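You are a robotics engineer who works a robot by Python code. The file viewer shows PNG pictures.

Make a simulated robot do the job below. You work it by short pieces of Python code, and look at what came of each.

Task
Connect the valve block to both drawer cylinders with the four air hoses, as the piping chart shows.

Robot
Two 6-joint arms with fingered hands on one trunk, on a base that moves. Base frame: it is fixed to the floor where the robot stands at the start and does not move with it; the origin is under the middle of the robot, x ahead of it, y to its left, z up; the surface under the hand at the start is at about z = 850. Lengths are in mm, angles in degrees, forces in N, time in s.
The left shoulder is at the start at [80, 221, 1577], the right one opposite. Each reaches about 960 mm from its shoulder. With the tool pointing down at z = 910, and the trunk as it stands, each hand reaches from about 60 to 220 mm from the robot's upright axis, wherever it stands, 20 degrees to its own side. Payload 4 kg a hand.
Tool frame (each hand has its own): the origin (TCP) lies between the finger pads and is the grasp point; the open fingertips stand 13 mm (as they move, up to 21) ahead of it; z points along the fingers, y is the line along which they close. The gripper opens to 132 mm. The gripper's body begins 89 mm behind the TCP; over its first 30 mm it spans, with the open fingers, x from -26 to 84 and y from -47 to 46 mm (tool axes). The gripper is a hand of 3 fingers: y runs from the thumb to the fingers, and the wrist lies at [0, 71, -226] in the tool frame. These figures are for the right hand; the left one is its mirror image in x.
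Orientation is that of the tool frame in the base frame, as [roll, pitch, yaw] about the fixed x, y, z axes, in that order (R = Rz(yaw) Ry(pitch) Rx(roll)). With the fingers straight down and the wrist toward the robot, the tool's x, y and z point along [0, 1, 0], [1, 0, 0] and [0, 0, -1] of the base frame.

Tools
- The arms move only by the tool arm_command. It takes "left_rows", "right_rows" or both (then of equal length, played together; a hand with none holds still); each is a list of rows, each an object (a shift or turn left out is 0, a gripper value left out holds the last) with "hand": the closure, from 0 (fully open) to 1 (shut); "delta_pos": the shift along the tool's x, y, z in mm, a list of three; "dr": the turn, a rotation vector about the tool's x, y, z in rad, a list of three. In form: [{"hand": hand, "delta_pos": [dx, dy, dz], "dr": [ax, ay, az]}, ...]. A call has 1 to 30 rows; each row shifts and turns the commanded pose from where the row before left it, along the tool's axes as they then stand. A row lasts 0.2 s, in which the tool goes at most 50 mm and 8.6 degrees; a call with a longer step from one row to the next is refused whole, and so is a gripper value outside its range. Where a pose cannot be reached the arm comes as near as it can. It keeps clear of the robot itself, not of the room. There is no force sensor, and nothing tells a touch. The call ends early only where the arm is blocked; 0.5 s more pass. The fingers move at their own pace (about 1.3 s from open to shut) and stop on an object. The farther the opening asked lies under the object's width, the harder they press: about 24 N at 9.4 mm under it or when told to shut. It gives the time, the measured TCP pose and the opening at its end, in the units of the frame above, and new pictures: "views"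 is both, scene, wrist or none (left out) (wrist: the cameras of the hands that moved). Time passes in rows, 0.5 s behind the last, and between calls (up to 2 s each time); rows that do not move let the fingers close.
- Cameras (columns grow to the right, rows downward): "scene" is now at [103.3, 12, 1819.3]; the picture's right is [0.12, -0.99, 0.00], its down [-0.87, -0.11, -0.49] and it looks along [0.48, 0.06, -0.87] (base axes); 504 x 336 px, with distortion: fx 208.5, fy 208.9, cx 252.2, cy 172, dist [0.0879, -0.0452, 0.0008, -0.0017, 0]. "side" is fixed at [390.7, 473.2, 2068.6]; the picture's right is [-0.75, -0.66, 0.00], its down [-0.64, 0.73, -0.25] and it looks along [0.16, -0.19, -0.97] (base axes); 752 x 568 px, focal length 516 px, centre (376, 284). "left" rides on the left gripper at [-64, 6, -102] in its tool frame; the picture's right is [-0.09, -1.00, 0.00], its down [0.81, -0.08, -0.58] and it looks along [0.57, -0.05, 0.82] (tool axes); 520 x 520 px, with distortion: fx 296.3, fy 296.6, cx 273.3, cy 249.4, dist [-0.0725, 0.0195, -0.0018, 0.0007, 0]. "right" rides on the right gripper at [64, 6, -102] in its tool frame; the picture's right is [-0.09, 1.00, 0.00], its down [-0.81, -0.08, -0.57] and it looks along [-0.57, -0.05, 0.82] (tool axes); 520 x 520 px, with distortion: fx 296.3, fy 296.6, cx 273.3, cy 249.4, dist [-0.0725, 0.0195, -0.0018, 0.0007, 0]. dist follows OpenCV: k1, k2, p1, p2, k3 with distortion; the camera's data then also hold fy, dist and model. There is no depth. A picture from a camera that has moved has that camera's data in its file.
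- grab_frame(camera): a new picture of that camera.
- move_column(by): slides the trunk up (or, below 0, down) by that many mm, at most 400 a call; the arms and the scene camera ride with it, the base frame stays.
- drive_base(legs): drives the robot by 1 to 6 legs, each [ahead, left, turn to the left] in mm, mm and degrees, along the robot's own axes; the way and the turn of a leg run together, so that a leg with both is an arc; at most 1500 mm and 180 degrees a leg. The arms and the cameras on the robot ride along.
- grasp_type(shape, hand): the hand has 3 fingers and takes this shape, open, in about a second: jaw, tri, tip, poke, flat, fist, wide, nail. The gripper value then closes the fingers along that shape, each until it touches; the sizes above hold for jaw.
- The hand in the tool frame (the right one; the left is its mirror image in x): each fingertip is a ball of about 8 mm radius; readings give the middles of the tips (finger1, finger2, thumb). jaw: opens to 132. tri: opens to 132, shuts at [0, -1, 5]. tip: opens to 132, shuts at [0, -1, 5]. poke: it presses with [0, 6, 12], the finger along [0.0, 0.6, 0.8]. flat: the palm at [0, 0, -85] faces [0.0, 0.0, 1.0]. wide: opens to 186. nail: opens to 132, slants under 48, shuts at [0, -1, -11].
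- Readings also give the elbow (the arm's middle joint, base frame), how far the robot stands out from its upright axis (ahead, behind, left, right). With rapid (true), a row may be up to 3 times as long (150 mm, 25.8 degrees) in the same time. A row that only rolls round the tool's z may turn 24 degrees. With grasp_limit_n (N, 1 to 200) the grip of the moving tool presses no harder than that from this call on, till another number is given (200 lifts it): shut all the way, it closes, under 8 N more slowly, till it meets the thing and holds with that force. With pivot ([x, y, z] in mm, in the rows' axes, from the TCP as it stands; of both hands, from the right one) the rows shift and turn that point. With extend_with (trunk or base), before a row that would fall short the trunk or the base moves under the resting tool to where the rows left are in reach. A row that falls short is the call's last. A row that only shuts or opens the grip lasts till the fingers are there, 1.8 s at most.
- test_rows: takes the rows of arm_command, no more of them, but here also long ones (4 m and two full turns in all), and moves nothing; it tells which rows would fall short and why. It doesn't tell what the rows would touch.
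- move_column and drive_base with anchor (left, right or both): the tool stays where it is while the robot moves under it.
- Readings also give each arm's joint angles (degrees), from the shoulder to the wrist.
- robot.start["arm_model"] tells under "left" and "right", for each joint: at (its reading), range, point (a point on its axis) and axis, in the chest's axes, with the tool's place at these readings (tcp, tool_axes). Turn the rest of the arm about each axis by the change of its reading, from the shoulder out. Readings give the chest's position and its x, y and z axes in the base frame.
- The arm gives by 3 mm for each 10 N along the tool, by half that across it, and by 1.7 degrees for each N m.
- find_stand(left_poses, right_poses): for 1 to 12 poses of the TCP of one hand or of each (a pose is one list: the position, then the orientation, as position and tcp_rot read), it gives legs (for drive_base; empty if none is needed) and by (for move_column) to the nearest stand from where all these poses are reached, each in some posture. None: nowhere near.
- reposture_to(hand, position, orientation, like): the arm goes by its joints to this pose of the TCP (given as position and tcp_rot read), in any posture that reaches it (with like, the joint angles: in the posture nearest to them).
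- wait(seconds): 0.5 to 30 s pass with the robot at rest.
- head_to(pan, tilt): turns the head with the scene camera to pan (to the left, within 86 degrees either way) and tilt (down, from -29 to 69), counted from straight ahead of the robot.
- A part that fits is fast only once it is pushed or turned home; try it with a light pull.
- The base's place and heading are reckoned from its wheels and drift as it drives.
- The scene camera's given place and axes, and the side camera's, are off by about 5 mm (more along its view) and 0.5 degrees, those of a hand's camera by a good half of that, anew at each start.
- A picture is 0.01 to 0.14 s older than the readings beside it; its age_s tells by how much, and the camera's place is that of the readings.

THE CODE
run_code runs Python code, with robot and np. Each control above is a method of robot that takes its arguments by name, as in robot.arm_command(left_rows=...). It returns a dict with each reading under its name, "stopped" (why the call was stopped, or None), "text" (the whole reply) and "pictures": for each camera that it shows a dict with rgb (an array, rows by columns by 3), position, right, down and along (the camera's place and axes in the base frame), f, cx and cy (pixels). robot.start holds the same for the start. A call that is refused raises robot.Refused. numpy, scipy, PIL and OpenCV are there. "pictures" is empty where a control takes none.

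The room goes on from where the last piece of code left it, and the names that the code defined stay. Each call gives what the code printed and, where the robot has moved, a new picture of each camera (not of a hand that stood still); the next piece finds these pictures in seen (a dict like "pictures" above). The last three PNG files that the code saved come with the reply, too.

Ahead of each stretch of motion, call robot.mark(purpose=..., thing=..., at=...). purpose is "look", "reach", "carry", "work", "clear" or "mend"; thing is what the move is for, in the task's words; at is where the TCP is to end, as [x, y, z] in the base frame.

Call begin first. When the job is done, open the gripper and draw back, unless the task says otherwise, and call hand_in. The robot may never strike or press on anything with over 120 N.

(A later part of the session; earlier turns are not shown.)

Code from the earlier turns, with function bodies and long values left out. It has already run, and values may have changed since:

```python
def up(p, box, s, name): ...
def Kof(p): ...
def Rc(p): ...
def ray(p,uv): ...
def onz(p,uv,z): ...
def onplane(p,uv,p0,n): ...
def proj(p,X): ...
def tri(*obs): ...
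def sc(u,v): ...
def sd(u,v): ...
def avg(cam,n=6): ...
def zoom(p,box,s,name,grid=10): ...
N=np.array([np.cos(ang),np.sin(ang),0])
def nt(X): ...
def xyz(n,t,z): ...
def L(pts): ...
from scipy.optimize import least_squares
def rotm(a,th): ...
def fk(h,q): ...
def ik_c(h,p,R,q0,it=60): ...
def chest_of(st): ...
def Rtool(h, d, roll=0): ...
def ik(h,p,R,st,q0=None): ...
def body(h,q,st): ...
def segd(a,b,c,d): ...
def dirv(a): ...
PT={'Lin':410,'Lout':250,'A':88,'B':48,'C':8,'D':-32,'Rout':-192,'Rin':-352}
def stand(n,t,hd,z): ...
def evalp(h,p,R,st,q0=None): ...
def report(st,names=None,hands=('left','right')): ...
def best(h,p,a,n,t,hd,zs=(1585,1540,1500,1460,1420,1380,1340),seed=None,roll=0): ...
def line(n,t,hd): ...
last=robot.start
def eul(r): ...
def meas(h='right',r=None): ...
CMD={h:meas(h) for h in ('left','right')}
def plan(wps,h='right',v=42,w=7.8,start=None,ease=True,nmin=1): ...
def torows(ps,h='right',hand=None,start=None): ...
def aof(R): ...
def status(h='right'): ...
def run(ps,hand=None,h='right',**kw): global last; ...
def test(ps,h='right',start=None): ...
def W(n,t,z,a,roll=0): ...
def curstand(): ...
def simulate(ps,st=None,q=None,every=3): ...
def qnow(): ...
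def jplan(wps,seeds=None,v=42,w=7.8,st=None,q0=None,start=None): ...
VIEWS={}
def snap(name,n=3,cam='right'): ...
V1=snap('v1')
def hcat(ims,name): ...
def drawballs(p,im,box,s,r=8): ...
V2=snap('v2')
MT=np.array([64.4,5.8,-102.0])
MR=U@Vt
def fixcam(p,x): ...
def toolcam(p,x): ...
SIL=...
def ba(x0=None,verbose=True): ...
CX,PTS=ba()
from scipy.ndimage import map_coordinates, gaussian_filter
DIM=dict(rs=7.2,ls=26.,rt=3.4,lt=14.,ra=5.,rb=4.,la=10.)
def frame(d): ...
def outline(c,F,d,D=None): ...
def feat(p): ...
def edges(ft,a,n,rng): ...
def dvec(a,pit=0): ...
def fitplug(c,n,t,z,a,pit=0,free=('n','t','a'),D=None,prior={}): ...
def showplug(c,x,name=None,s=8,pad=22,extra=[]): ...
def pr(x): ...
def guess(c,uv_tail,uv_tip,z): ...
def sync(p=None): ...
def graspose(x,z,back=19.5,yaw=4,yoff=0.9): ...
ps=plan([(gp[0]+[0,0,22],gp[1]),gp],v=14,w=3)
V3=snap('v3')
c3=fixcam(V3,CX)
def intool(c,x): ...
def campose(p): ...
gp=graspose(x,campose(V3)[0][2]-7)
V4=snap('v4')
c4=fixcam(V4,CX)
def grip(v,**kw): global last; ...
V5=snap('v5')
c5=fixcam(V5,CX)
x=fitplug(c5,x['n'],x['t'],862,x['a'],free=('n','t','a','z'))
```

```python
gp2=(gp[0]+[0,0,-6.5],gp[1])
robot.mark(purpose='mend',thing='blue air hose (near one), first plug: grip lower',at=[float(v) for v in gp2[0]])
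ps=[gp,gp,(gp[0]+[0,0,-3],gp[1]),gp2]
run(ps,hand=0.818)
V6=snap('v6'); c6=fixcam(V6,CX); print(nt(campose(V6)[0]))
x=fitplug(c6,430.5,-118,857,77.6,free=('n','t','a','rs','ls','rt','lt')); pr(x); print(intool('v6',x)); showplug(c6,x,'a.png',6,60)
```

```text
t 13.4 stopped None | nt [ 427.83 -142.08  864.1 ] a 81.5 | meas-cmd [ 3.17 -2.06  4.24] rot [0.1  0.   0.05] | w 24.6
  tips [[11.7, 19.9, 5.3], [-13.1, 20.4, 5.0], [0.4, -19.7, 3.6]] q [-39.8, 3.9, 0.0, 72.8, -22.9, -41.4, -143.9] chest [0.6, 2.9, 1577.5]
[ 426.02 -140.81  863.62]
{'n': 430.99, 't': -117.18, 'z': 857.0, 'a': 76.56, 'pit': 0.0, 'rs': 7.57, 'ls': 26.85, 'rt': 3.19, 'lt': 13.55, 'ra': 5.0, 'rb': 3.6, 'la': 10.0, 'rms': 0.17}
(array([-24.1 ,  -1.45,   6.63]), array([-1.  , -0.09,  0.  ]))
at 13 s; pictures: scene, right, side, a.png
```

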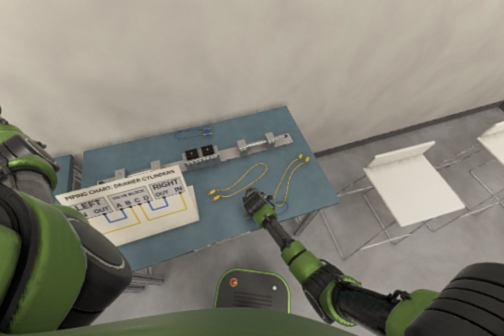

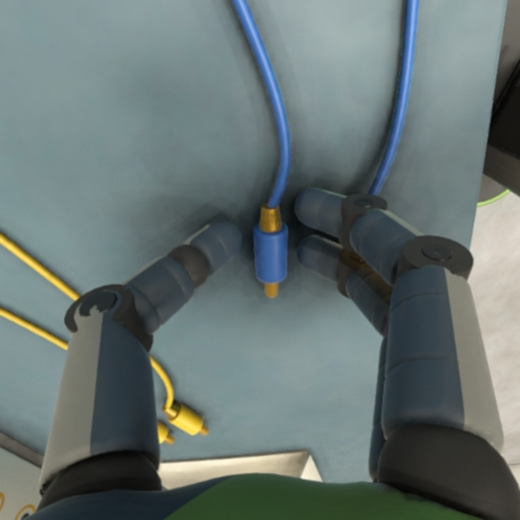

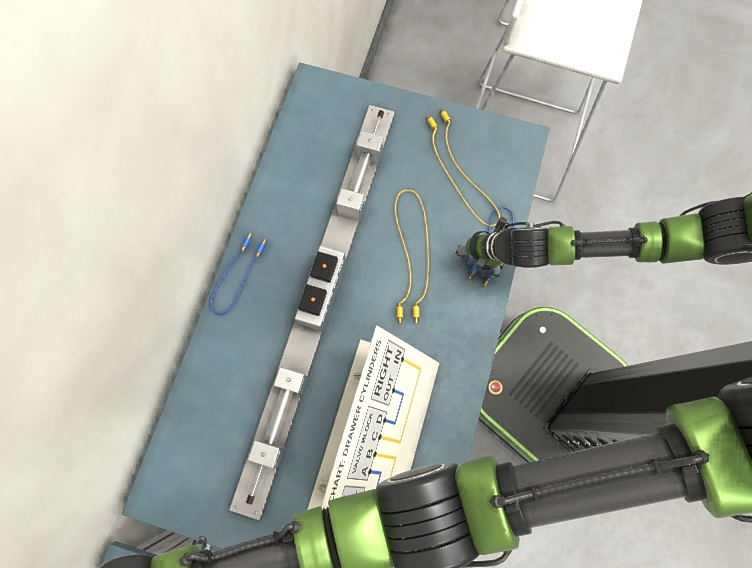

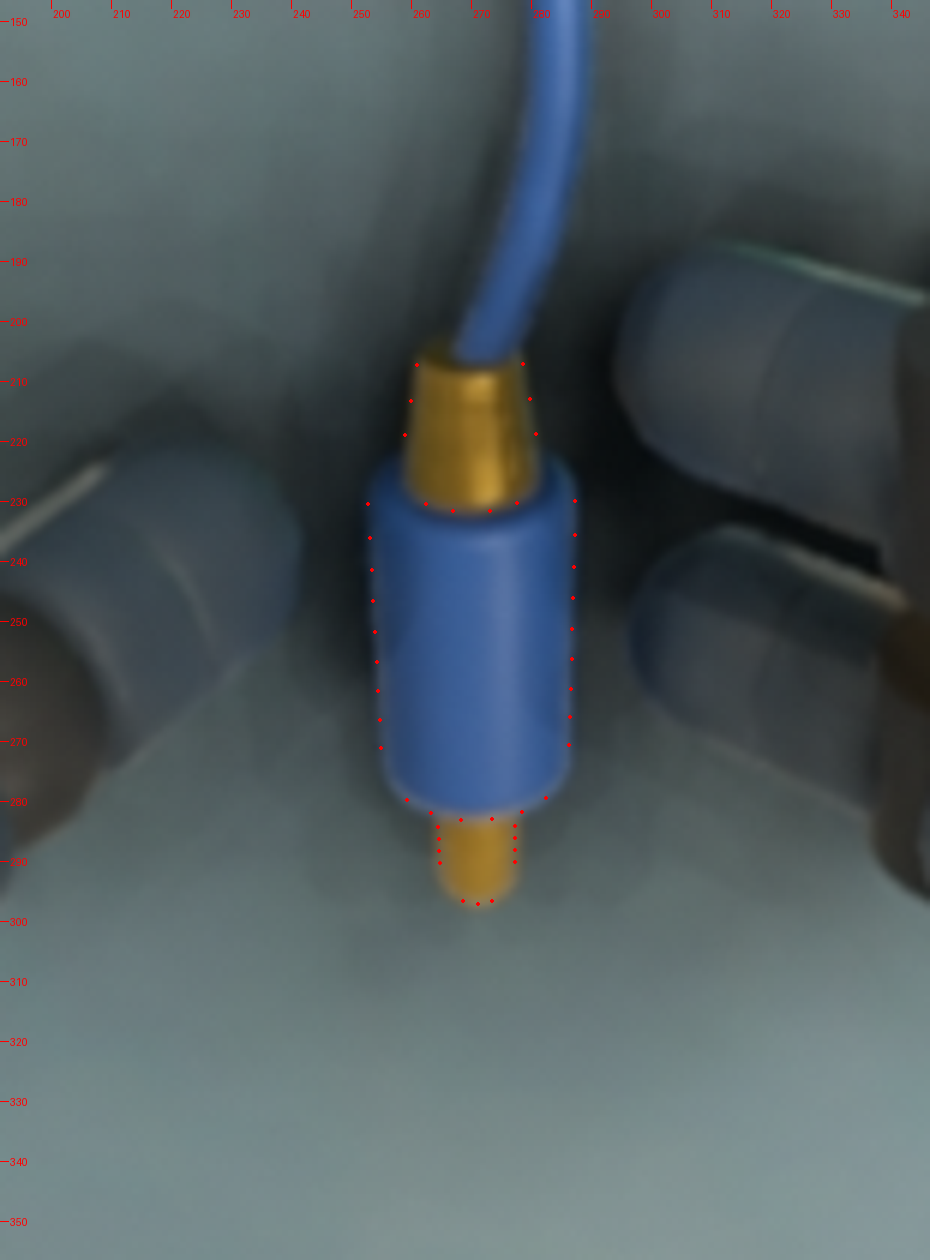

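```python
DIM.update(rs=7.55,ls=26.85,rt=3.2,lt=13.55,rb=3.7)
p,R=CMD['right']
p1=p+R@np.array([-2.5,-0.3,-2.5]); p2=p+R@np.array([-4.5,-0.5,-0.7])
run([(p1,R),(p2,R),(p2,R),(p2,R)],hand=[0.818,0.818,0.818,1.0])
V7=snap('v7'); c7=fixcam(V7,CX); print(nt(campose(V7)[0]))
x=fitplug(c7,431,-117,857.5,76); pr(x); print(intool('v7',x)); showplug(c7,x,'a.png',6,60)
```

```text
t 15.0 stopped None | nt [ 429.69 -136.34  864.4 ] a 81.8 | meas-cmd [ 3.88 -0.7   3.84] rot [ 0.3  -0.1  -0.15] | w 11.5
  tips [[12.5, 11.2, 4.5], [-11.8, 14.0, 5.2], [-0.3, -15.5, 4.3]] q [-40.5, 4.2, 0.0, 72.5, -23.6, -41.4, -142.9] chest [1.3, 3.1, 1577.4]
[ 429.59 -136.03  863.47]
{'n': 428.99, 't': -116.34, 'z': 857.5, 'a': 81.37, 'pit': 0.0, 'rs': 7.55, 'ls': 26.85, 'rt': 3.2, 'lt': 13.55, 'ra': 5.0, 'rb': 3.7, 'la': 10.0, 'rms': 0.24}
(array([-19.38,   3.5 ,   5.96]), array([-1., -0.,  0.]))
at 15 s; pictures: scene, right, side, a.png
```

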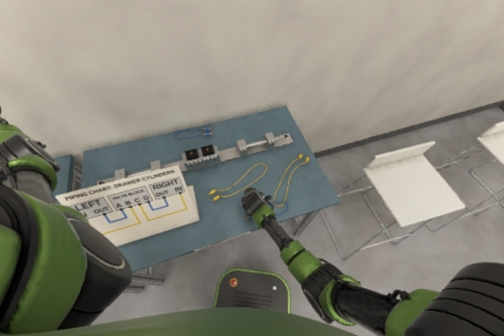

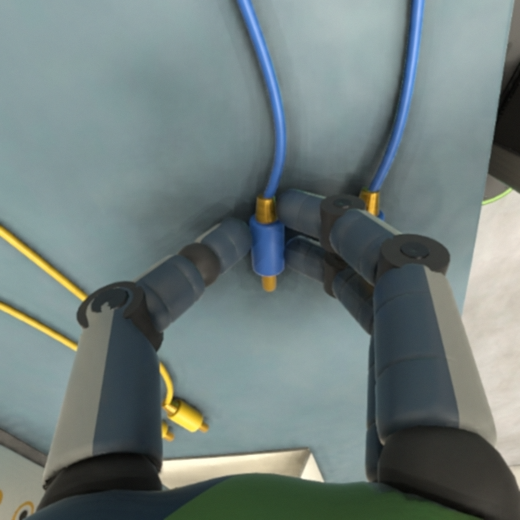

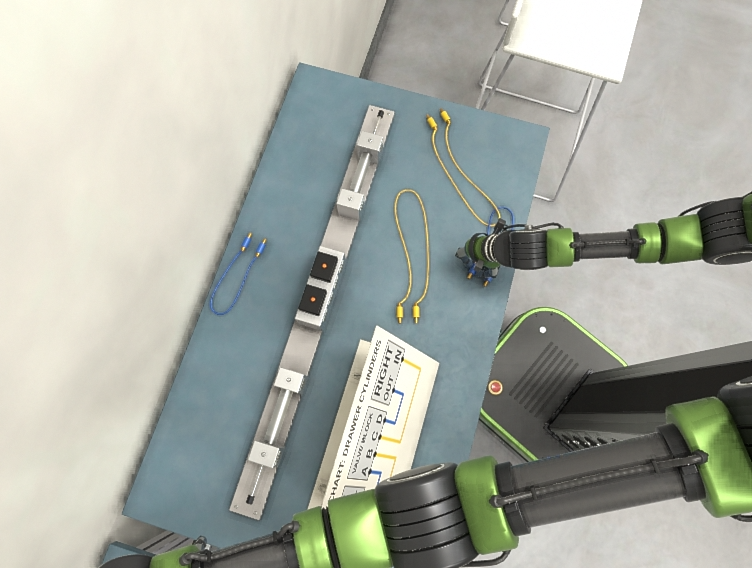

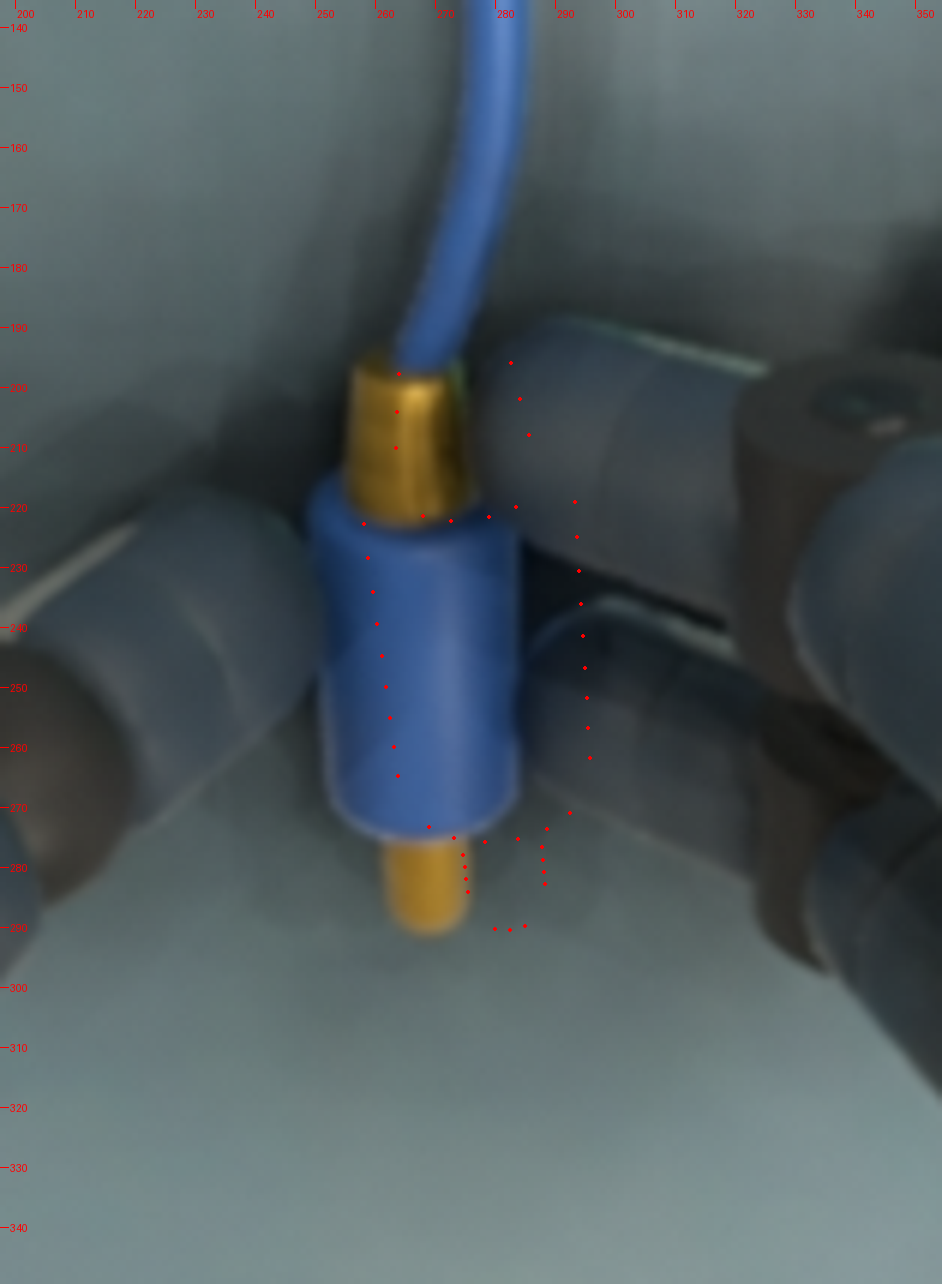

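```python
RC0=Rtool('right',N)
def handcam(p):
    c=toolcam(p,CX); q=dict(c); q['position']=RC0@c['position']; q['right'],q['down'],q['along']=(RC0@Rc(c)).T; return q
def coarse(c,n,t,z,a,pit=0,rn=5,rt=5,ra=8):
    ft=feat(c); b=None
    for aa in np.arange(a-ra,a+ra+.1,2):
      for nn in np.arange(n-rn,n+rn+.1,1.5):
        for tt in np.arange(t-rt,t+rt+.1,1.):
            A,Nn=outline(c,xyz(nn,tt,z),dvec(aa,pit)); s=0
            v=[np.stack([map_coordinates(ft[...,k],[P[:,1],P[:,0]],order=1,mode='nearest') for k in range(3)],-1) for P in (A-2*Nn,A+2*Nn)]
            ch=[np.linalg.norm(u[:,1:]-128,axis=1) for u in v]
            s=np.minimum(np.linalg.norm(v[0]-v[1],axis=1),30).sum()+np.clip(ch[0]-ch[1],-20,20).sum()
            if b is None or s>b[0]: b=(s,nn,tt,z,aa)
    return b[1:]
def held(p,z=-6.0,n=19.5,t=-2,a=-5,name=None,full=False):
    c=handcam(p); g=coarse(c,n,t,z,a); x=fitplug(c,*g); pr(x)
    y=fitplug(c,x['n'],x['t'],z,x['a'],free=('n','t','a','z','pit'),prior={'z':3,'pit':6}); pr(y)
    if name: showplug(c,y if full else x,name,6,50)
    return x,y
H7=held(V7,name='a.png')
p,R=CMD['right']
for zz,a,n,t in [(1000,70,450,-150),(1150,40,480,-180),(1310,10,500,-200),(1310,40,450,-200),(1310,60,450,-200)]:
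    print(zz,a,evalp('right',*W(n,t,zz,a),curstand(),qnow()))
```

```text
{'n': 19.15, 't': -2.25, 'z': -6.0, 'a': -4.47, 'pit': 0.0, 'rs': 7.55, 'ls': 26.85, 'rt': 3.2, 'lt': 13.55, 'ra': 5.0, 'rb': 3.7, 'la': 10.0, 'rms': 0.25}
{'n': 20.36, 't': -2.38, 'z': -7.47, 'a': -4.38, 'pit': 0.45, 'rs': 7.55, 'ls': 26.85, 'rt': 3.2, 'lt': 13.55, 'ra': 5.0, 'rb': 3.7, 'la': 10.0, 'rms': 0.19}
1000 70 [(array([ -40.,    5.,   95.,  -24.,  -67., -142.]), 343)]
1150 40 [(array([ -38.,   18.,  103.,  -36.,  -99., -130.]), 397)]
1310 10 []
1310 40 []
1310 60 [(array([ -34.,   28.,  122.,  -27., -114., -159.]), 518)]
at 15 s; pictures: a.png
```

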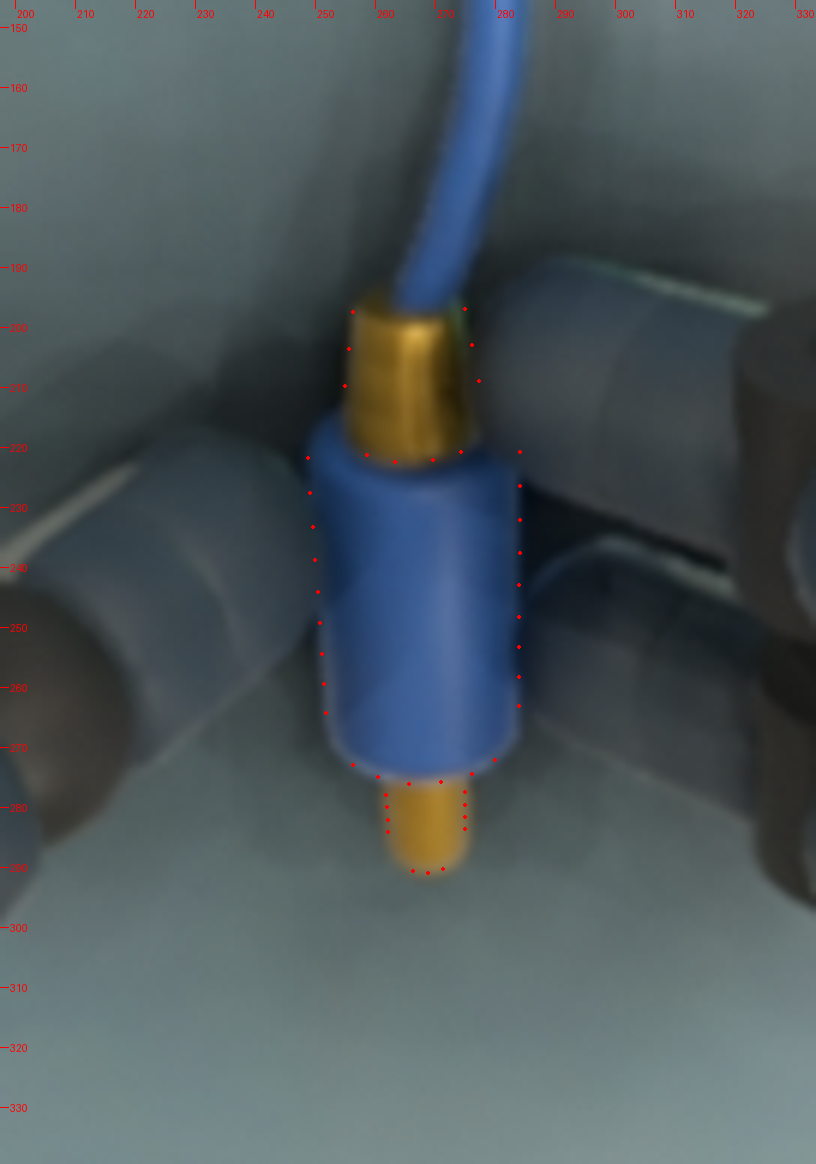

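```python
def W(n,t,z,a,roll=0,pit=0):
    R=Rtool('right',dirv(a),roll); return (xyz(n,t,z),rotm(dirv(a+90),-np.radians(pit))@R)
p,R=CMD['right']
CMD['right']=(campose(V7)[0]+[0,0,-1.5],campose(V7)[1]); p,R=CMD['right']
ps=plan([(p+[0,0,35],R),W(450,-185,1060,55,0,5),W(470,-215,1200,35,0,18),W(480,-220,1305,22,0,30)],v=32)
print(len(ps)); simulate(ps,every=2); test(ps)
```

```text
16
0 [ 430. -136.  877.] [ -41.    4.   76.  -22.  -44. -144.] err 0.0 fore 337 wrist 317
2 [ 432. -142.  938.] [ -40.    2.   88.  -22.  -56. -142.] err 0.0 fore 343 wrist 316
4 [ 439. -162.  995.] [ -38.    2.   97.  -23.  -66. -138.] err 0.0 fore 362 wrist 335
6 [ 449. -183. 1051.] [ -35.    5.  104.  -25.  -77. -135.] err 0.0 fore 389 wrist 362
8 [ 457. -198. 1110.] [ -33.    7.  111.  -25.  -84. -131.] err 0.0 fore 429 wrist 401
10 [ 466. -211. 1169.] [ -31.   10.  117.  -25.  -92. -127.] err 0.0 fore 472 wrist 443
12 [ 473. -217. 1229.] [ -30.   13.  123.  -28.  -99. -122.] err 0.0 fore 512 wrist 482
14 [ 479. -220. 1290.] [ -30.   17.  128.  -31. -104. -117.] err 0.0 fore 540 wrist 521
15 [ 480. -220. 1305.] [ -31.   19.  129.  -32. -106. -116.] err 0.0 fore 544 wrist 531
every row is in reach
right fingertips at the last pose, as now bent (base frame): [[513.0, 2.0, 1294.0], [526.0, 19.0, 1306.0], [540.0, -9.0, 1301.0]]
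at 15 s; pictures: scene, side
```

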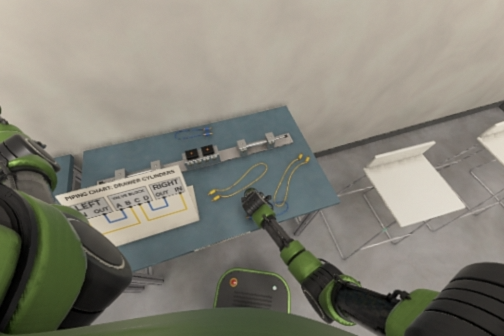

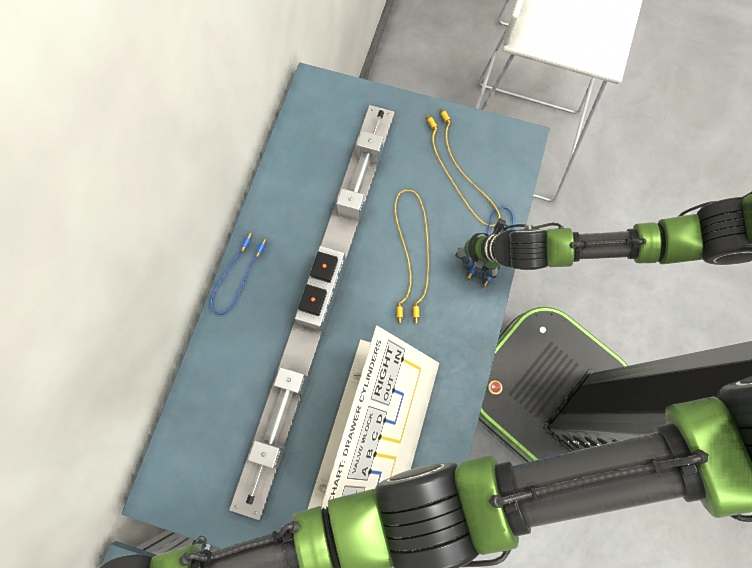

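```python
robot.mark(purpose='carry',thing='blue air hose (near one): lift it free of the yellow hose, on the way to port A',at=[float(v) for v in ps[-1][0]])
run(ps,hand=1.0)
V8=snap('v8'); H8=held(V8,name='a.png')
D1=avg('side',2); zoom(D1,(360,90,600,330),4.5,'b.png',20)
S1=avg('scene',2); zoom(S1,(170,100,350,260),6,'c.png',20)
```

```text
t 18.9 stopped None | nt [ 480.32 -219.75 1303.7 ] a 22.0 | meas-cmd [ 0.32  0.25 -1.3 ] rot [-0.18  0.4   0.04] | w 11.4
  tips [[12.8, 9.4, 4.6], [-11.6, 11.2, 5.5], [-0.1, -12.0, 2.4]] q [-30.3, 18.0, 0.0, 129.7, -31.7, -105.7, -116.0] chest [3.3, 3.4, 1576.5]
{'n': 19.72, 't': -1.8, 'z': -6.0, 'a': -5.08, 'pit': 0.0, 'rs': 7.55, 'ls': 26.85, 'rt': 3.2, 'lt': 13.55, 'ra': 5.0, 'rb': 3.7, 'la': 10.0, 'rms': 0.31}
{'n': 24.42, 't': -2.44, 'z': -11.08, 'a': -4.43, 'pit': 5.44, 'rs': 7.55, 'ls': 26.85, 'rt': 3.2, 'lt': 13.55, 'ra': 5.0, 'rb': 3.7, 'la': 10.0, 'rms': 0.22}
at 22 s; pictures: scene, right, side, a.png, b.png, c.png
```

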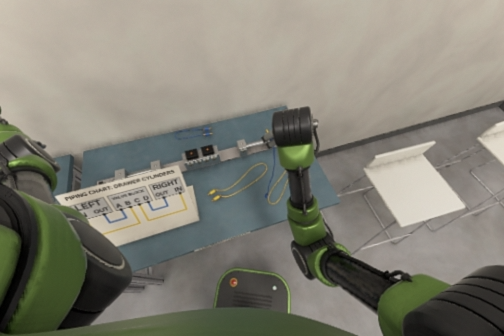

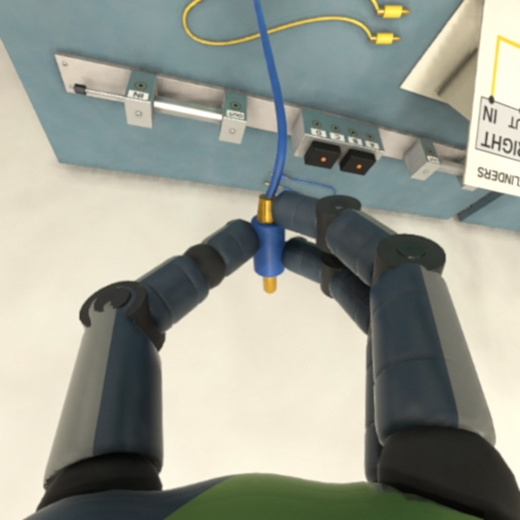

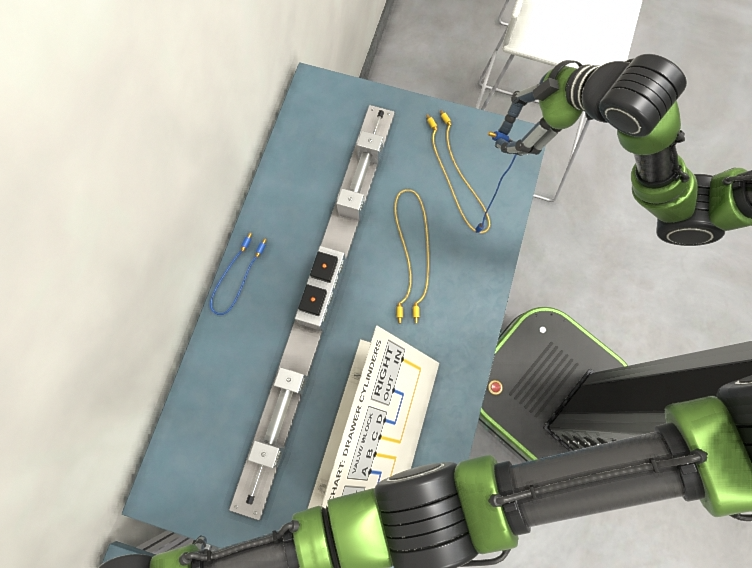

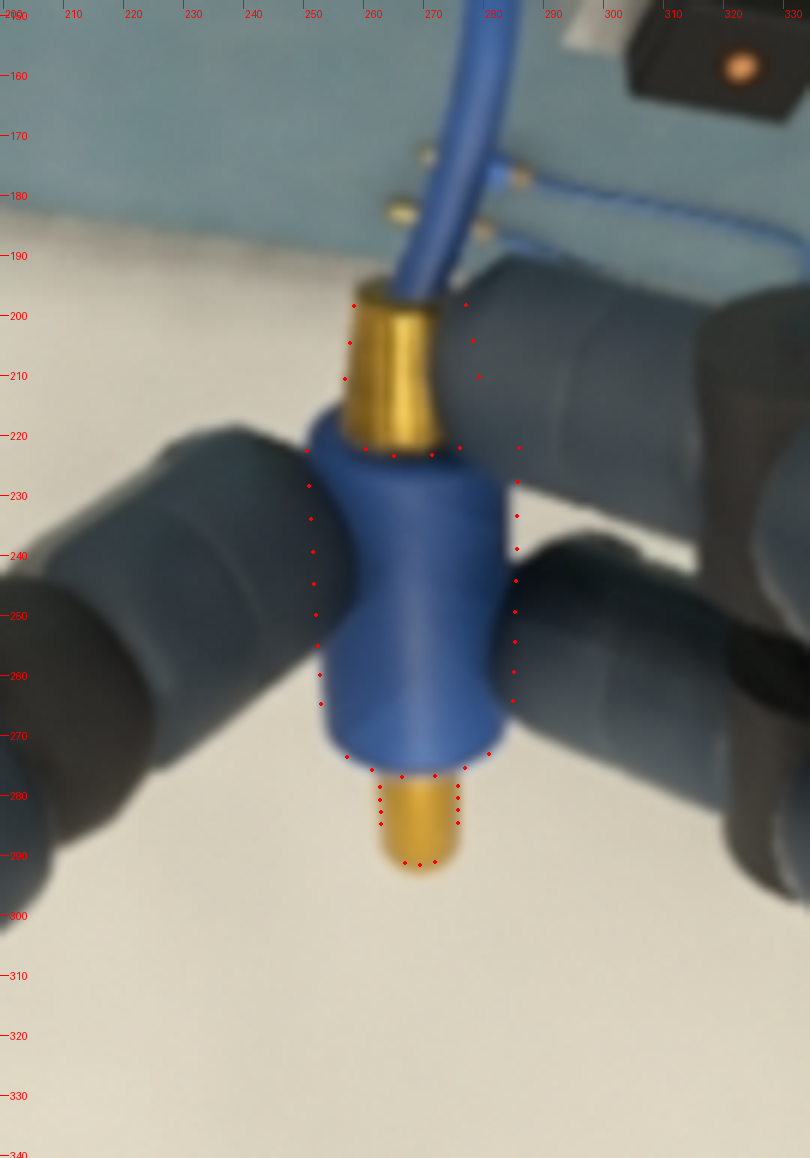

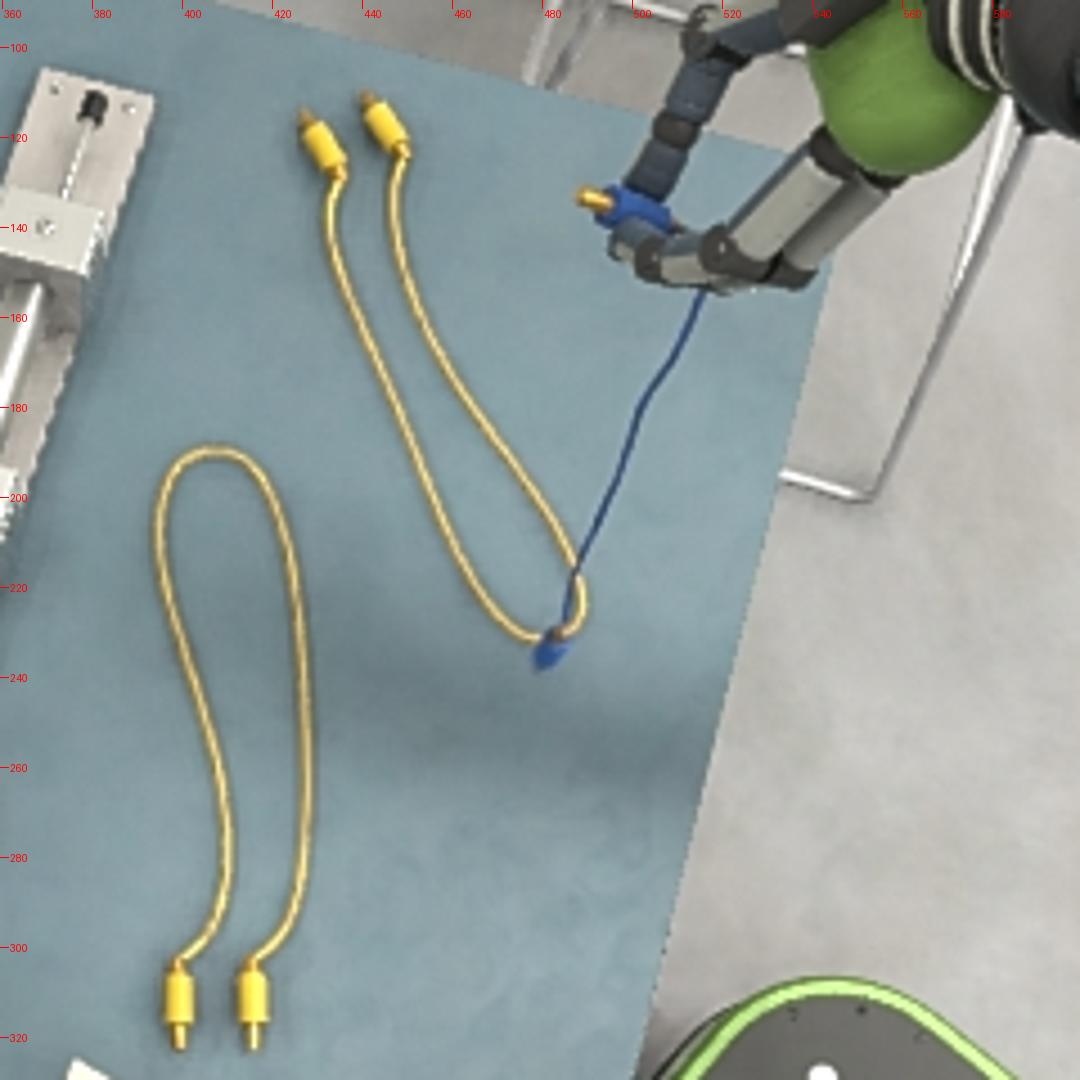

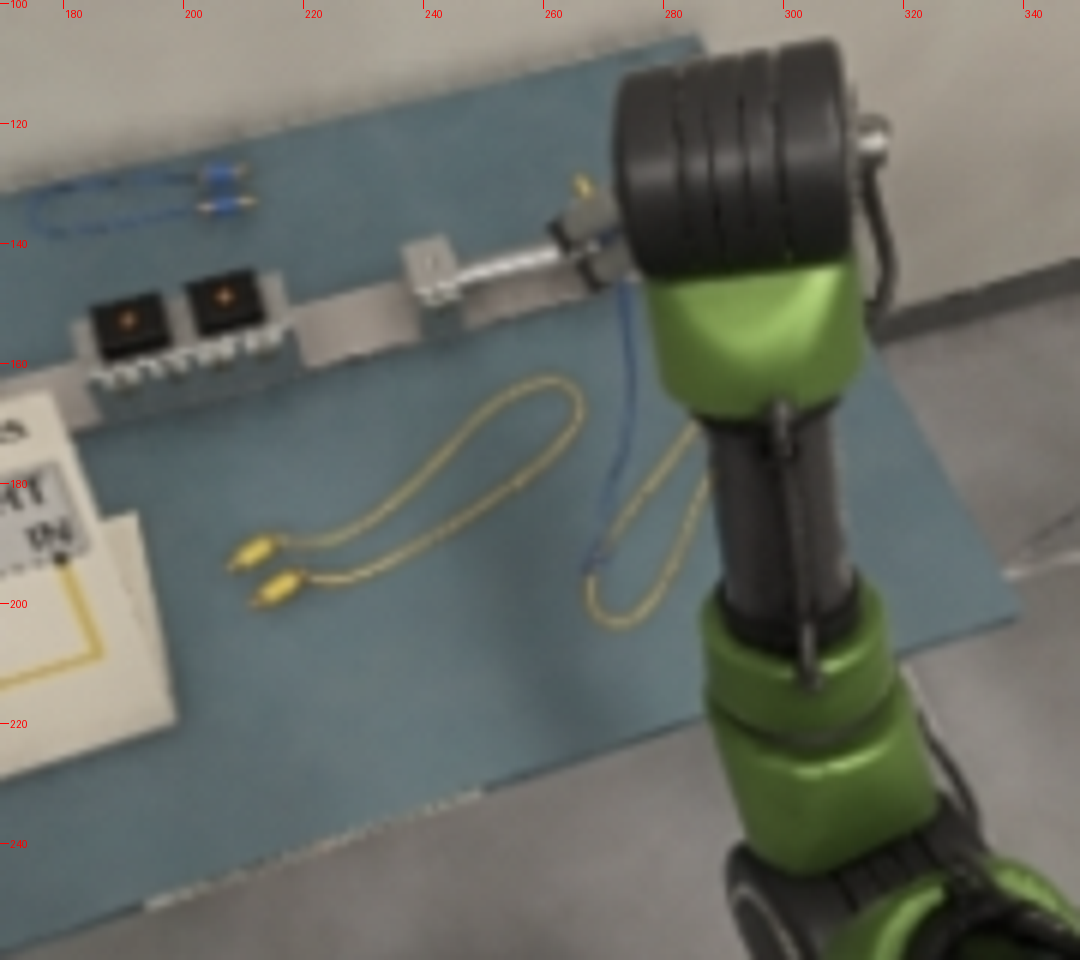

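```python
V8b=snap('v8b',2)
b=(225,180,315,305)
hcat([zoom(V7,b,5,None),zoom(V8,b,5,None),zoom(V8b,b,5,None)],'a.png')
zoom(D1,(475,105,545,170),14,'b.png')
hcat([zoom(V8,(285,95,400,185),7,None),zoom(V8,(400,120,520,200),5,None)],'c.png')
for p in (V7,V8,V8b):
    ft=feat(p); 
    for v in (272,282):
        row=p['rgb'][v,240:300].astype(float); print(v,(row[:,2]-row[:,0]).round().astype(int).tolist()[8:48])
```

```text
272 [10, 10, 9, 10, 10, 13, 18, 26, 36, 46, 57, 65, 72, 76, 80, 83, 85, 87, 89, 90, 90, 90, 88, 85, 82, 79, 78, 75, 73, 68, 60, 50, 39, 28, 18, 13, 10, 9, 9, 9]
282 [13, 13, 12, 12, 12, 12, 12, 11, 11, 12, 11, 9, 3, -12, -35, -63, -84, -99, -107, -112, -116, -120, -122, -121, -115, -102, -81, -53, -24, -4, 7, 9, 10, 11, 11, 12, 12, 13, 13, 12]
272 [-27, -27, -27, -26, -25, -21, -10, 5, 25, 44, 60, 71, 77, 81, 83, 84, 84, 83, 82, 79, 77, 76, 78, 79, 81, 85, 87, 88, 89, 88, 85, 78, 66, 48, 25, 3, -13, -22, -26, -27]
282 [-27, -27, -26, -26, -26, -27, -27, -26, -26, -27, -26, -26, -29, -34, -48, -74, -101, -122, -134, -142, -148, -152, -153, -149, -144, -134, -118, -94, -65, -42, -31, -27, -27, -27, -26, -27, -27, -27, -27, -27]
272 [-28, -27, -26, -27, -26, -22, -12, 4, 25, 45, 62, 73, 79, 83, 85, 86, 87, 86, 84, 82, 80, 78, 79, 80, 83, 87, 89, 90, 90, 90, 87, 80, 68, 49, 25, 4, -14, -22, -26, -27]
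282 [-28, -27, -27, -28, -27, -28, -27, -27, -27, -26, -28, -28, -30, -35, -50, -76, -104, -125, -138, -146, -152, -156, -156, -153, -147, -136, -121, -95, -66, -43, -32, -28, -27, -27, -27, -28, -29, -28, -28, -27]
at 25 s; pictures: a.png, b.png, c.png
```

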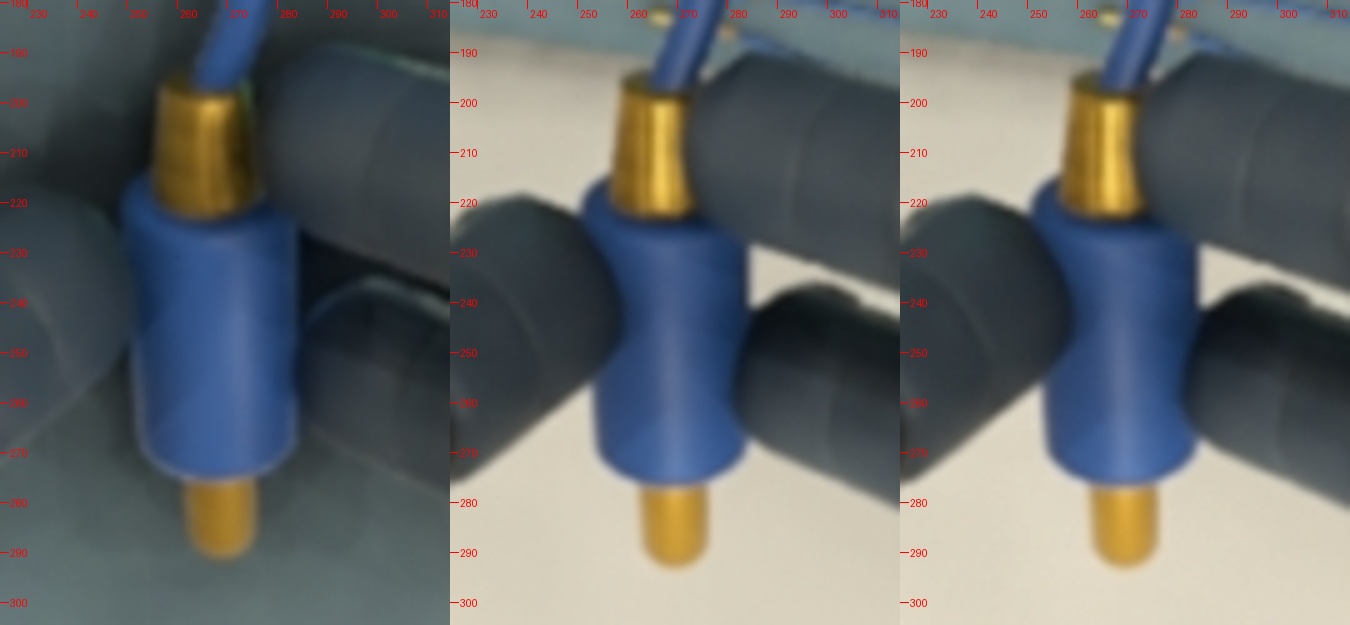

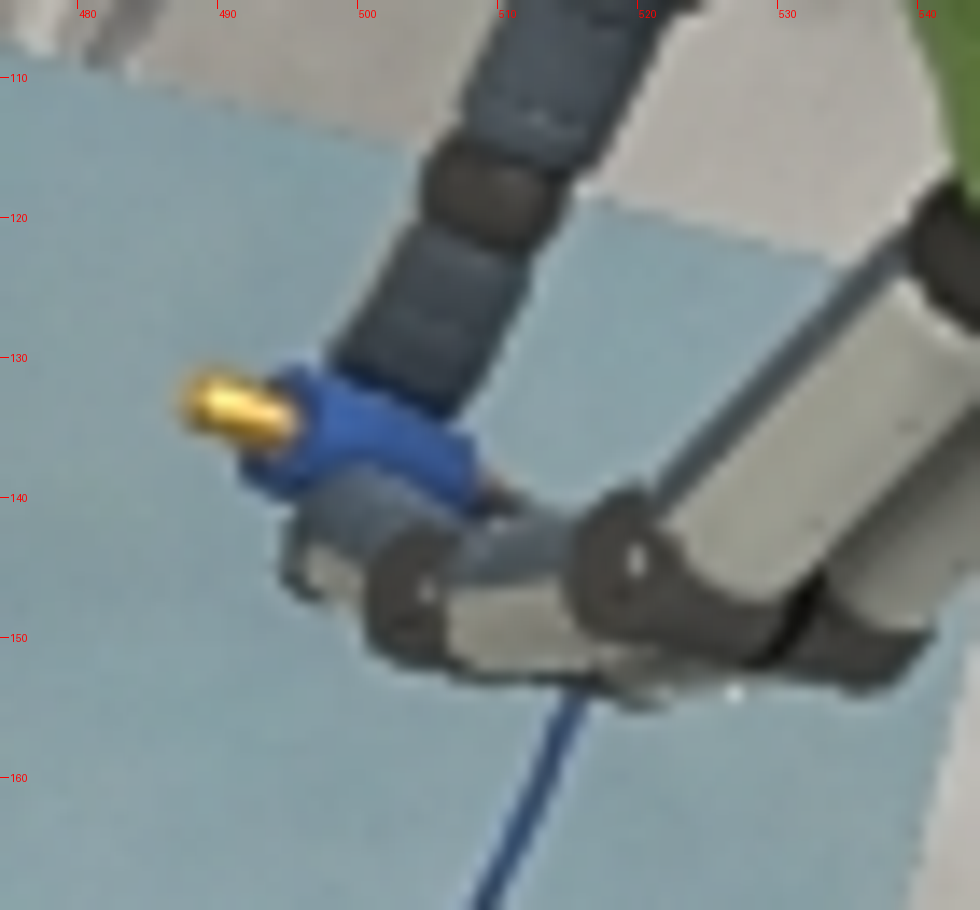

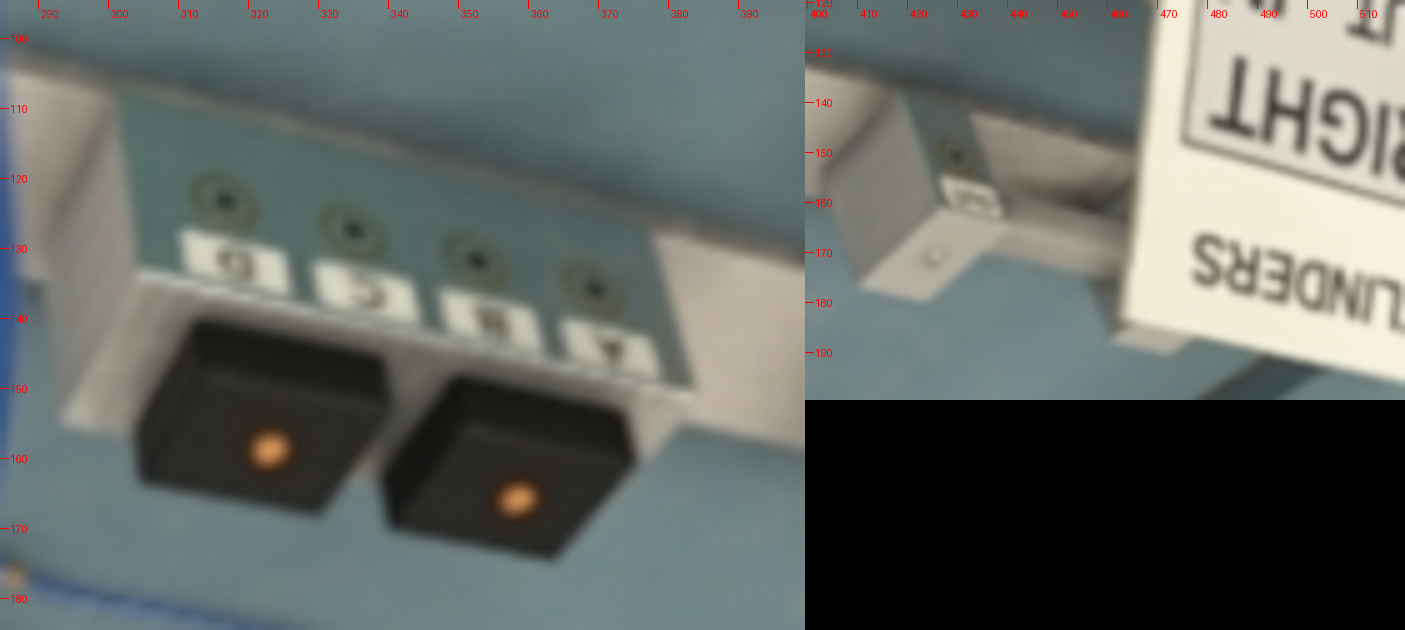

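```python
hcat([zoom(V8,(115,65,165,130),9,None),zoom(V8,(210,85,260,150),9,None),zoom(V8,(360,0,420,55),8,None)],'a.png')
def hole(p,uv,r=7):
    g=p['rgb'].astype(float).mean(2); u,v=uv
    for _ in range(3):
        u0,v0=int(round(u)),int(round(v)); sub=g[max(0,v0-r):v0+r+1,max(0,u0-r):u0+r+1]; vv,uu=np.mgrid[max(0,v0-r):max(0,v0-r)+sub.shape[0],max(0,u0-r):max(0,u0-r)+sub.shape[1]]
        th=(sub.min()+np.percentile(sub,75))/2; w=np.clip(th-sub,0,None)*((uu-u)**2+(vv-v)**2<r*r); u,v=(uu*w).sum()/w.sum(),(vv*w).sum()/w.sum()
    return (float(u),float(v))
for k,uv in {'D':(316.8,123.3),'C':(335,127.3),'B':(352.5,131.7),'A':(369.3,135.7),'Lout':(429.8,150.7),'Rout':(236,104),'Rin':(142,84)}.items(): print(k,hole(V8,uv,4))
```

```text
D (316.6792452830189, 123.31761006289308)
C (335.10714285714283, 127.45238095238095)
B (352.64406779661016, 131.66101694915255)
A (369.5176470588235, 135.78823529411764)
Lout (429.72018348623857, 150.70183486238534)
Rout (235.28333333333336, 104.74444444444443)
Rin (140.37450199203184, 84.94820717131473)
at 25 s; pictures: a.png
```

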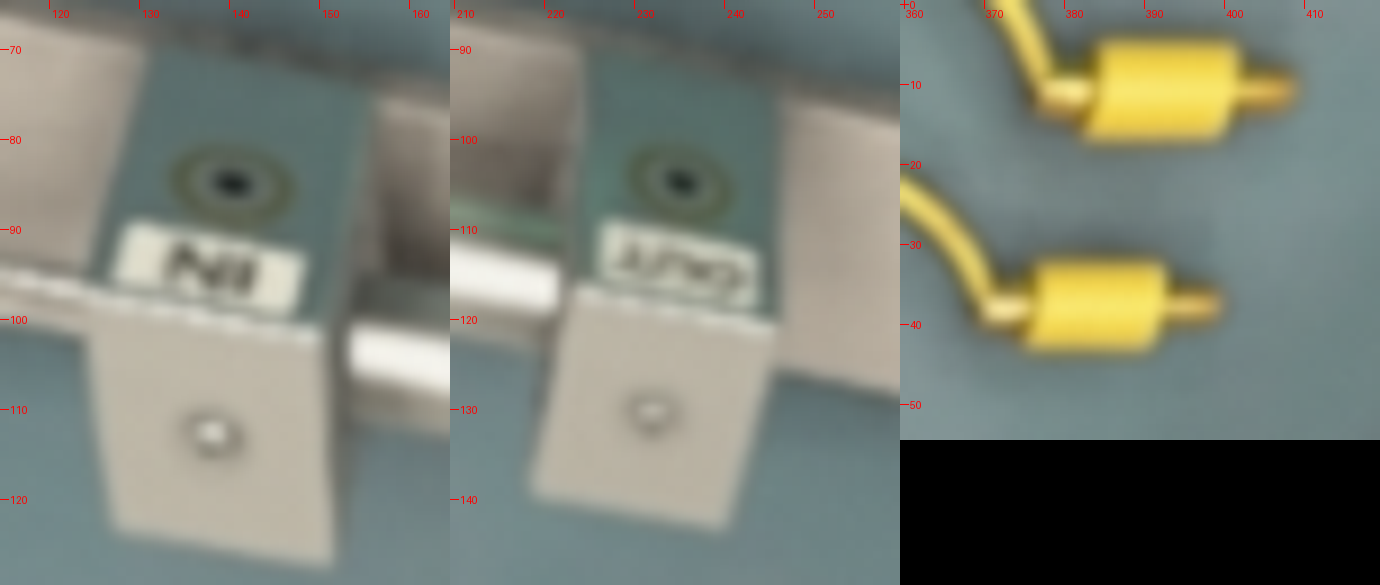

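```python
OBS={'Rin':{'start':(414.4,31),'v1':hole(V1,(157.3,347.7),4),'v8':(140.4,84.9)},'Rout':{'v1':hole(V1,(285,350.6),4),'v8':(235.3,104.7)},
'D':{'v1':hole(V1,(409.4,350.7),4),'v8':(316.7,123.3)},'C':{'v2':hole(V2,(30.6,425),6),'v8':(335.1,127.45)},'B':{'v8':(352.6,131.7)},'A':{'v8':(369.5,135.8)},'Lout':{'v8':(429.7,150.7)},
'screw':{'start':(471,7.5),'v1':(152.6,386.3),'v8':(138,112.7)},
'Y2a_t':{'start':(340,185.5),'v1':(50,250)},'Y2b_t':{'start':(328,212.5),'v1':(17.7,227.5)},'Y2a_s':{'start':(356.3,190.4),'v1':(42,261.5)},
'B1a_t':{'start':(28.7,20.3),'v1':(341,62.5),'v2':(262.8,160.3)},'B1a_p':{'v1':(396,80.3),'v2':(271,234.3)},'B1a_s':{'v1':(367,71.3),'v2':(267.3,197.3)},
'B1b_t':{'v1':(359.5,6.3),'v2':(332.5,154.3)},
'Y1b_p':{'v1':(506.8,189),'v2':(227.8,372.3),'v8':(408,10.8)},'Y1a_p':{'v1':(502.3,221.7),'v2':(199.8,384),'v8':(398.8,37.6)},
'Y1b_s':{'v2':(211,360.5),'v8':(392,11)},'Y1a_s':{'v2':(182.5,372.5),'v8':(383.8,37.7)}}
PORTS=['Lin','Lout','A','B','C','D','Rout','Rin']
def ba2(zc=True,sp=0.7,sr=0.15,sf=1e-4):
    names=list(OBS); vs=sorted({v for k in OBS for v in OBS[k]})
    X0=np.array([xyz(728,PT[k],900) if k in PT else tri(*[(VIEWS[v],uv) for v,uv in OBS[k].items()])[0] for k in names]); nv=len(vs)
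    def res(x):
        r=list(x[:3]/0.3)+list(x[3:6]/3)+[(x[6]-8)/0.5,x[7]/sf]; E=x[11:11+6*nv].reshape(-1,6); X=x[11+6*nv:].reshape(-1,3)
        r+=list((E/[sr,sr,sr,sp,sp,sp]).ravel()); cams={v:fixcam(fixcam(VIEWS[v],e),x) for v,e in zip(vs,E)}
        for c in cams.values(): c['f']*=1+x[7]; c['fy']*=1+x[7]
        for k,XX in zip(names,X):
            for v,uv in OBS[k].items(): r+=list((proj(cams[v],XX)-uv)/(0.25 if k in PT else 0.7))
            q=nt(XX)
            if k in PT: r+=[(q[0]-x[8]-x[9]*q[1]/1000)/0.1,(q[2]-x[10])/0.1]
            elif k[0] in 'YB' and zc: r.append((q[2]-857.5)/0.5)
        for v,S in SIL.items():
            c=toolcam(VIEWS[v],x); c['f']*=1+x[7]; c['fy']*=1+x[7]
            for i,uvs in S.items():
                for uv in uvs:
                    o,d=ray(c,uv); r.append((np.linalg.norm(np.cross(VIEWS[v]['tips'][i]-o,d))-x[6])/1.5)
        return np.array(r)
    s=least_squares(res,np.r_[np.zeros(6),8,0,728,0,900,np.zeros(6*nv),X0.ravel()],x_scale='jac')
    print('cam',s.x[:7],'f',round(s.x[7],4),'line',s.x[8:11],'chi2 %.1f'%(s.fun**2).sum(),len(s.fun)-len(s.x)); print(dict(zip(vs,s.x[11:11+6*nv].reshape(-1,6))))
    P=dict(zip(names,s.x[11+6*nv:].reshape(-1,3))); print({k:nt(v).round(1).tolist() for k,v in P.items()}); return s.x[:6],P
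r1=ba2(True); r2=ba2(False); r3=ba2(True,sf=0.01)
```

```text
cam [ 0.01 -0.11  0.07  2.66 -1.73 -3.22  8.31] f 0.0 line [731.02   1.57 900.09] chi2 16.5 73
{'start': array([ 0.04,  0.1 ,  0.01,  0.17, -0.27,  0.06]), 'v1': array([-0.02, -0.06,  0.1 ,  0.34,  0.28,  0.09]), 'v2': array([ 0.06,  0.08, -0.09,  0.43, -0.58, -0.06]), 'v8': array([-0.04, -0.08,  0.06, -0.08,  0.1 , -0.01])}
{'Rin': [730.5, -347.9, 900.1], 'Rout': [730.7, -188.3, 900.1], 'D': [731.0, -28.6, 900.1], 'C': [731.0, 11.5, 900.1], 'B': [731.1, 51.3, 900.1], 'A': [731.2, 91.5, 900.1], 'Lout': [731.4, 251.1, 900.1], 'screw': [759.7, -348.6, 934.2], 'Y2a_t': [616.8, -469.1, 857.4], 'Y2b_t': [587.6, -496.6, 857.4], 'Y2a_s': [632.9, -485.5, 857.5], 'B1a_t': [423.6, -155.3, 857.6], 'B1a_p': [434.8, -105.8, 857.6], 'B1a_s': [428.8, -132.3, 857.5], 'B1b_t': [384.5, -146.4, 857.5], 'Y1b_p': [528.0, 37.8, 857.5], 'Y1a_p': [565.7, 49.8, 857.5], 'Y1b_s': [535.8, 13.9, 857.5], 'Y1a_s': [573.2, 25.1, 857.5]}
cam [-0.11 -0.08 -0.03  2.55 -1.87 -4.18  8.18] f -0.0 line [728.94  -0.56 902.83] chi2 12.1 62
{'start': array([ 0.02,  0.04, -0.02,  0.12, -0.02, -0.07]), 'v1': array([-0.03, -0.07,  0.11,  0.23,  0.18, -0.06]), 'v2': array([ 0.01,  0.08, -0.09,  0.25, -0.31, -0.18]), 'v8': array([-0.01, -0.04,  0.05, -0.01, -0.1 ,  0.16])}
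{'Rin': [729.1, -347.2, 902.8], 'Rout': [729.0, -188.4, 902.8], 'D': [729.0, -29.5, 902.8], 'C': [728.9, 10.4, 902.8], 'B': [728.9, 50.0, 902.8], 'A': [728.9, 90.0, 902.8], 'Lout': [728.8, 248.8, 902.8], 'screw': [758.2, -347.9, 936.8], 'Y2a_t': [616.5, -468.7, 859.1], 'Y2b_t': [587.6, -496.6, 858.7], 'Y2a_s': [632.2, -484.1, 860.7], 'B1a_t': [423.6, -156.3, 861.3], 'B1a_p': [434.2, -108.3, 863.2], 'B1a_s': [428.6, -133.5, 861.0], 'B1b_t': [385.0, -147.5, 861.2], 'Y1b_p': [526.5, 35.1, 861.3], 'Y1a_p': [563.9, 47.1, 861.5], 'Y1b_s': [534.3, 11.7, 861.2], 'Y1a_s': [571.7, 23.3, 860.8]}
cam [ 0.02 -0.11  0.07  2.66 -1.7  -3.43  8.31] f 0.001 line [731.02   1.51 900.  ] chi2 16.4 73
{'start': array([ 0.04,  0.11,  0.01,  0.17, -0.29,  0.07]), 'v1': array([-0.02, -0.06,  0.1 ,  0.34,  0.29,  0.08]), 'v2': array([ 0.06,  0.08, -0.08,  0.41, -0.58, -0.07]), 'v8': array([-0.03, -0.08,  0.05, -0.08,  0.09, -0.03])}
{'Rin': [730.5, -347.8, 900.0], 'Rout': [730.7, -188.3, 900.0], 'D': [731.0, -28.6, 900.0], 'C': [731.0, 11.4, 900.0], 'B': [731.1, 51.2, 900.0], 'A': [731.2, 91.3, 900.0], 'Lout': [731.4, 250.8, 900.0], 'screw': [759.8, -348.6, 934.1], 'Y2a_t': [616.8, -469.0, 857.4], 'Y2b_t': [587.7, -496.5, 857.4], 'Y2a_s': [632.9, -485.4, 857.5], 'B1a_t': [423.6, -155.3, 857.6], 'B1a_p': [434.8, -105.8, 857.6], 'B1a_s': [428.8, -132.4, 857.5], 'B1b_t': [384.6, -146.4, 857.5], 'Y1b_p': [527.9, 37.7, 857.5], 'Y1a_p': [565.7, 49.7, 857.5], 'Y1b_s': [535.8, 13.8, 857.5], 'Y1a_s': [573.2, 25.0, 857.5]}
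at 25 s; pictures: none, as the robot has not moved
```

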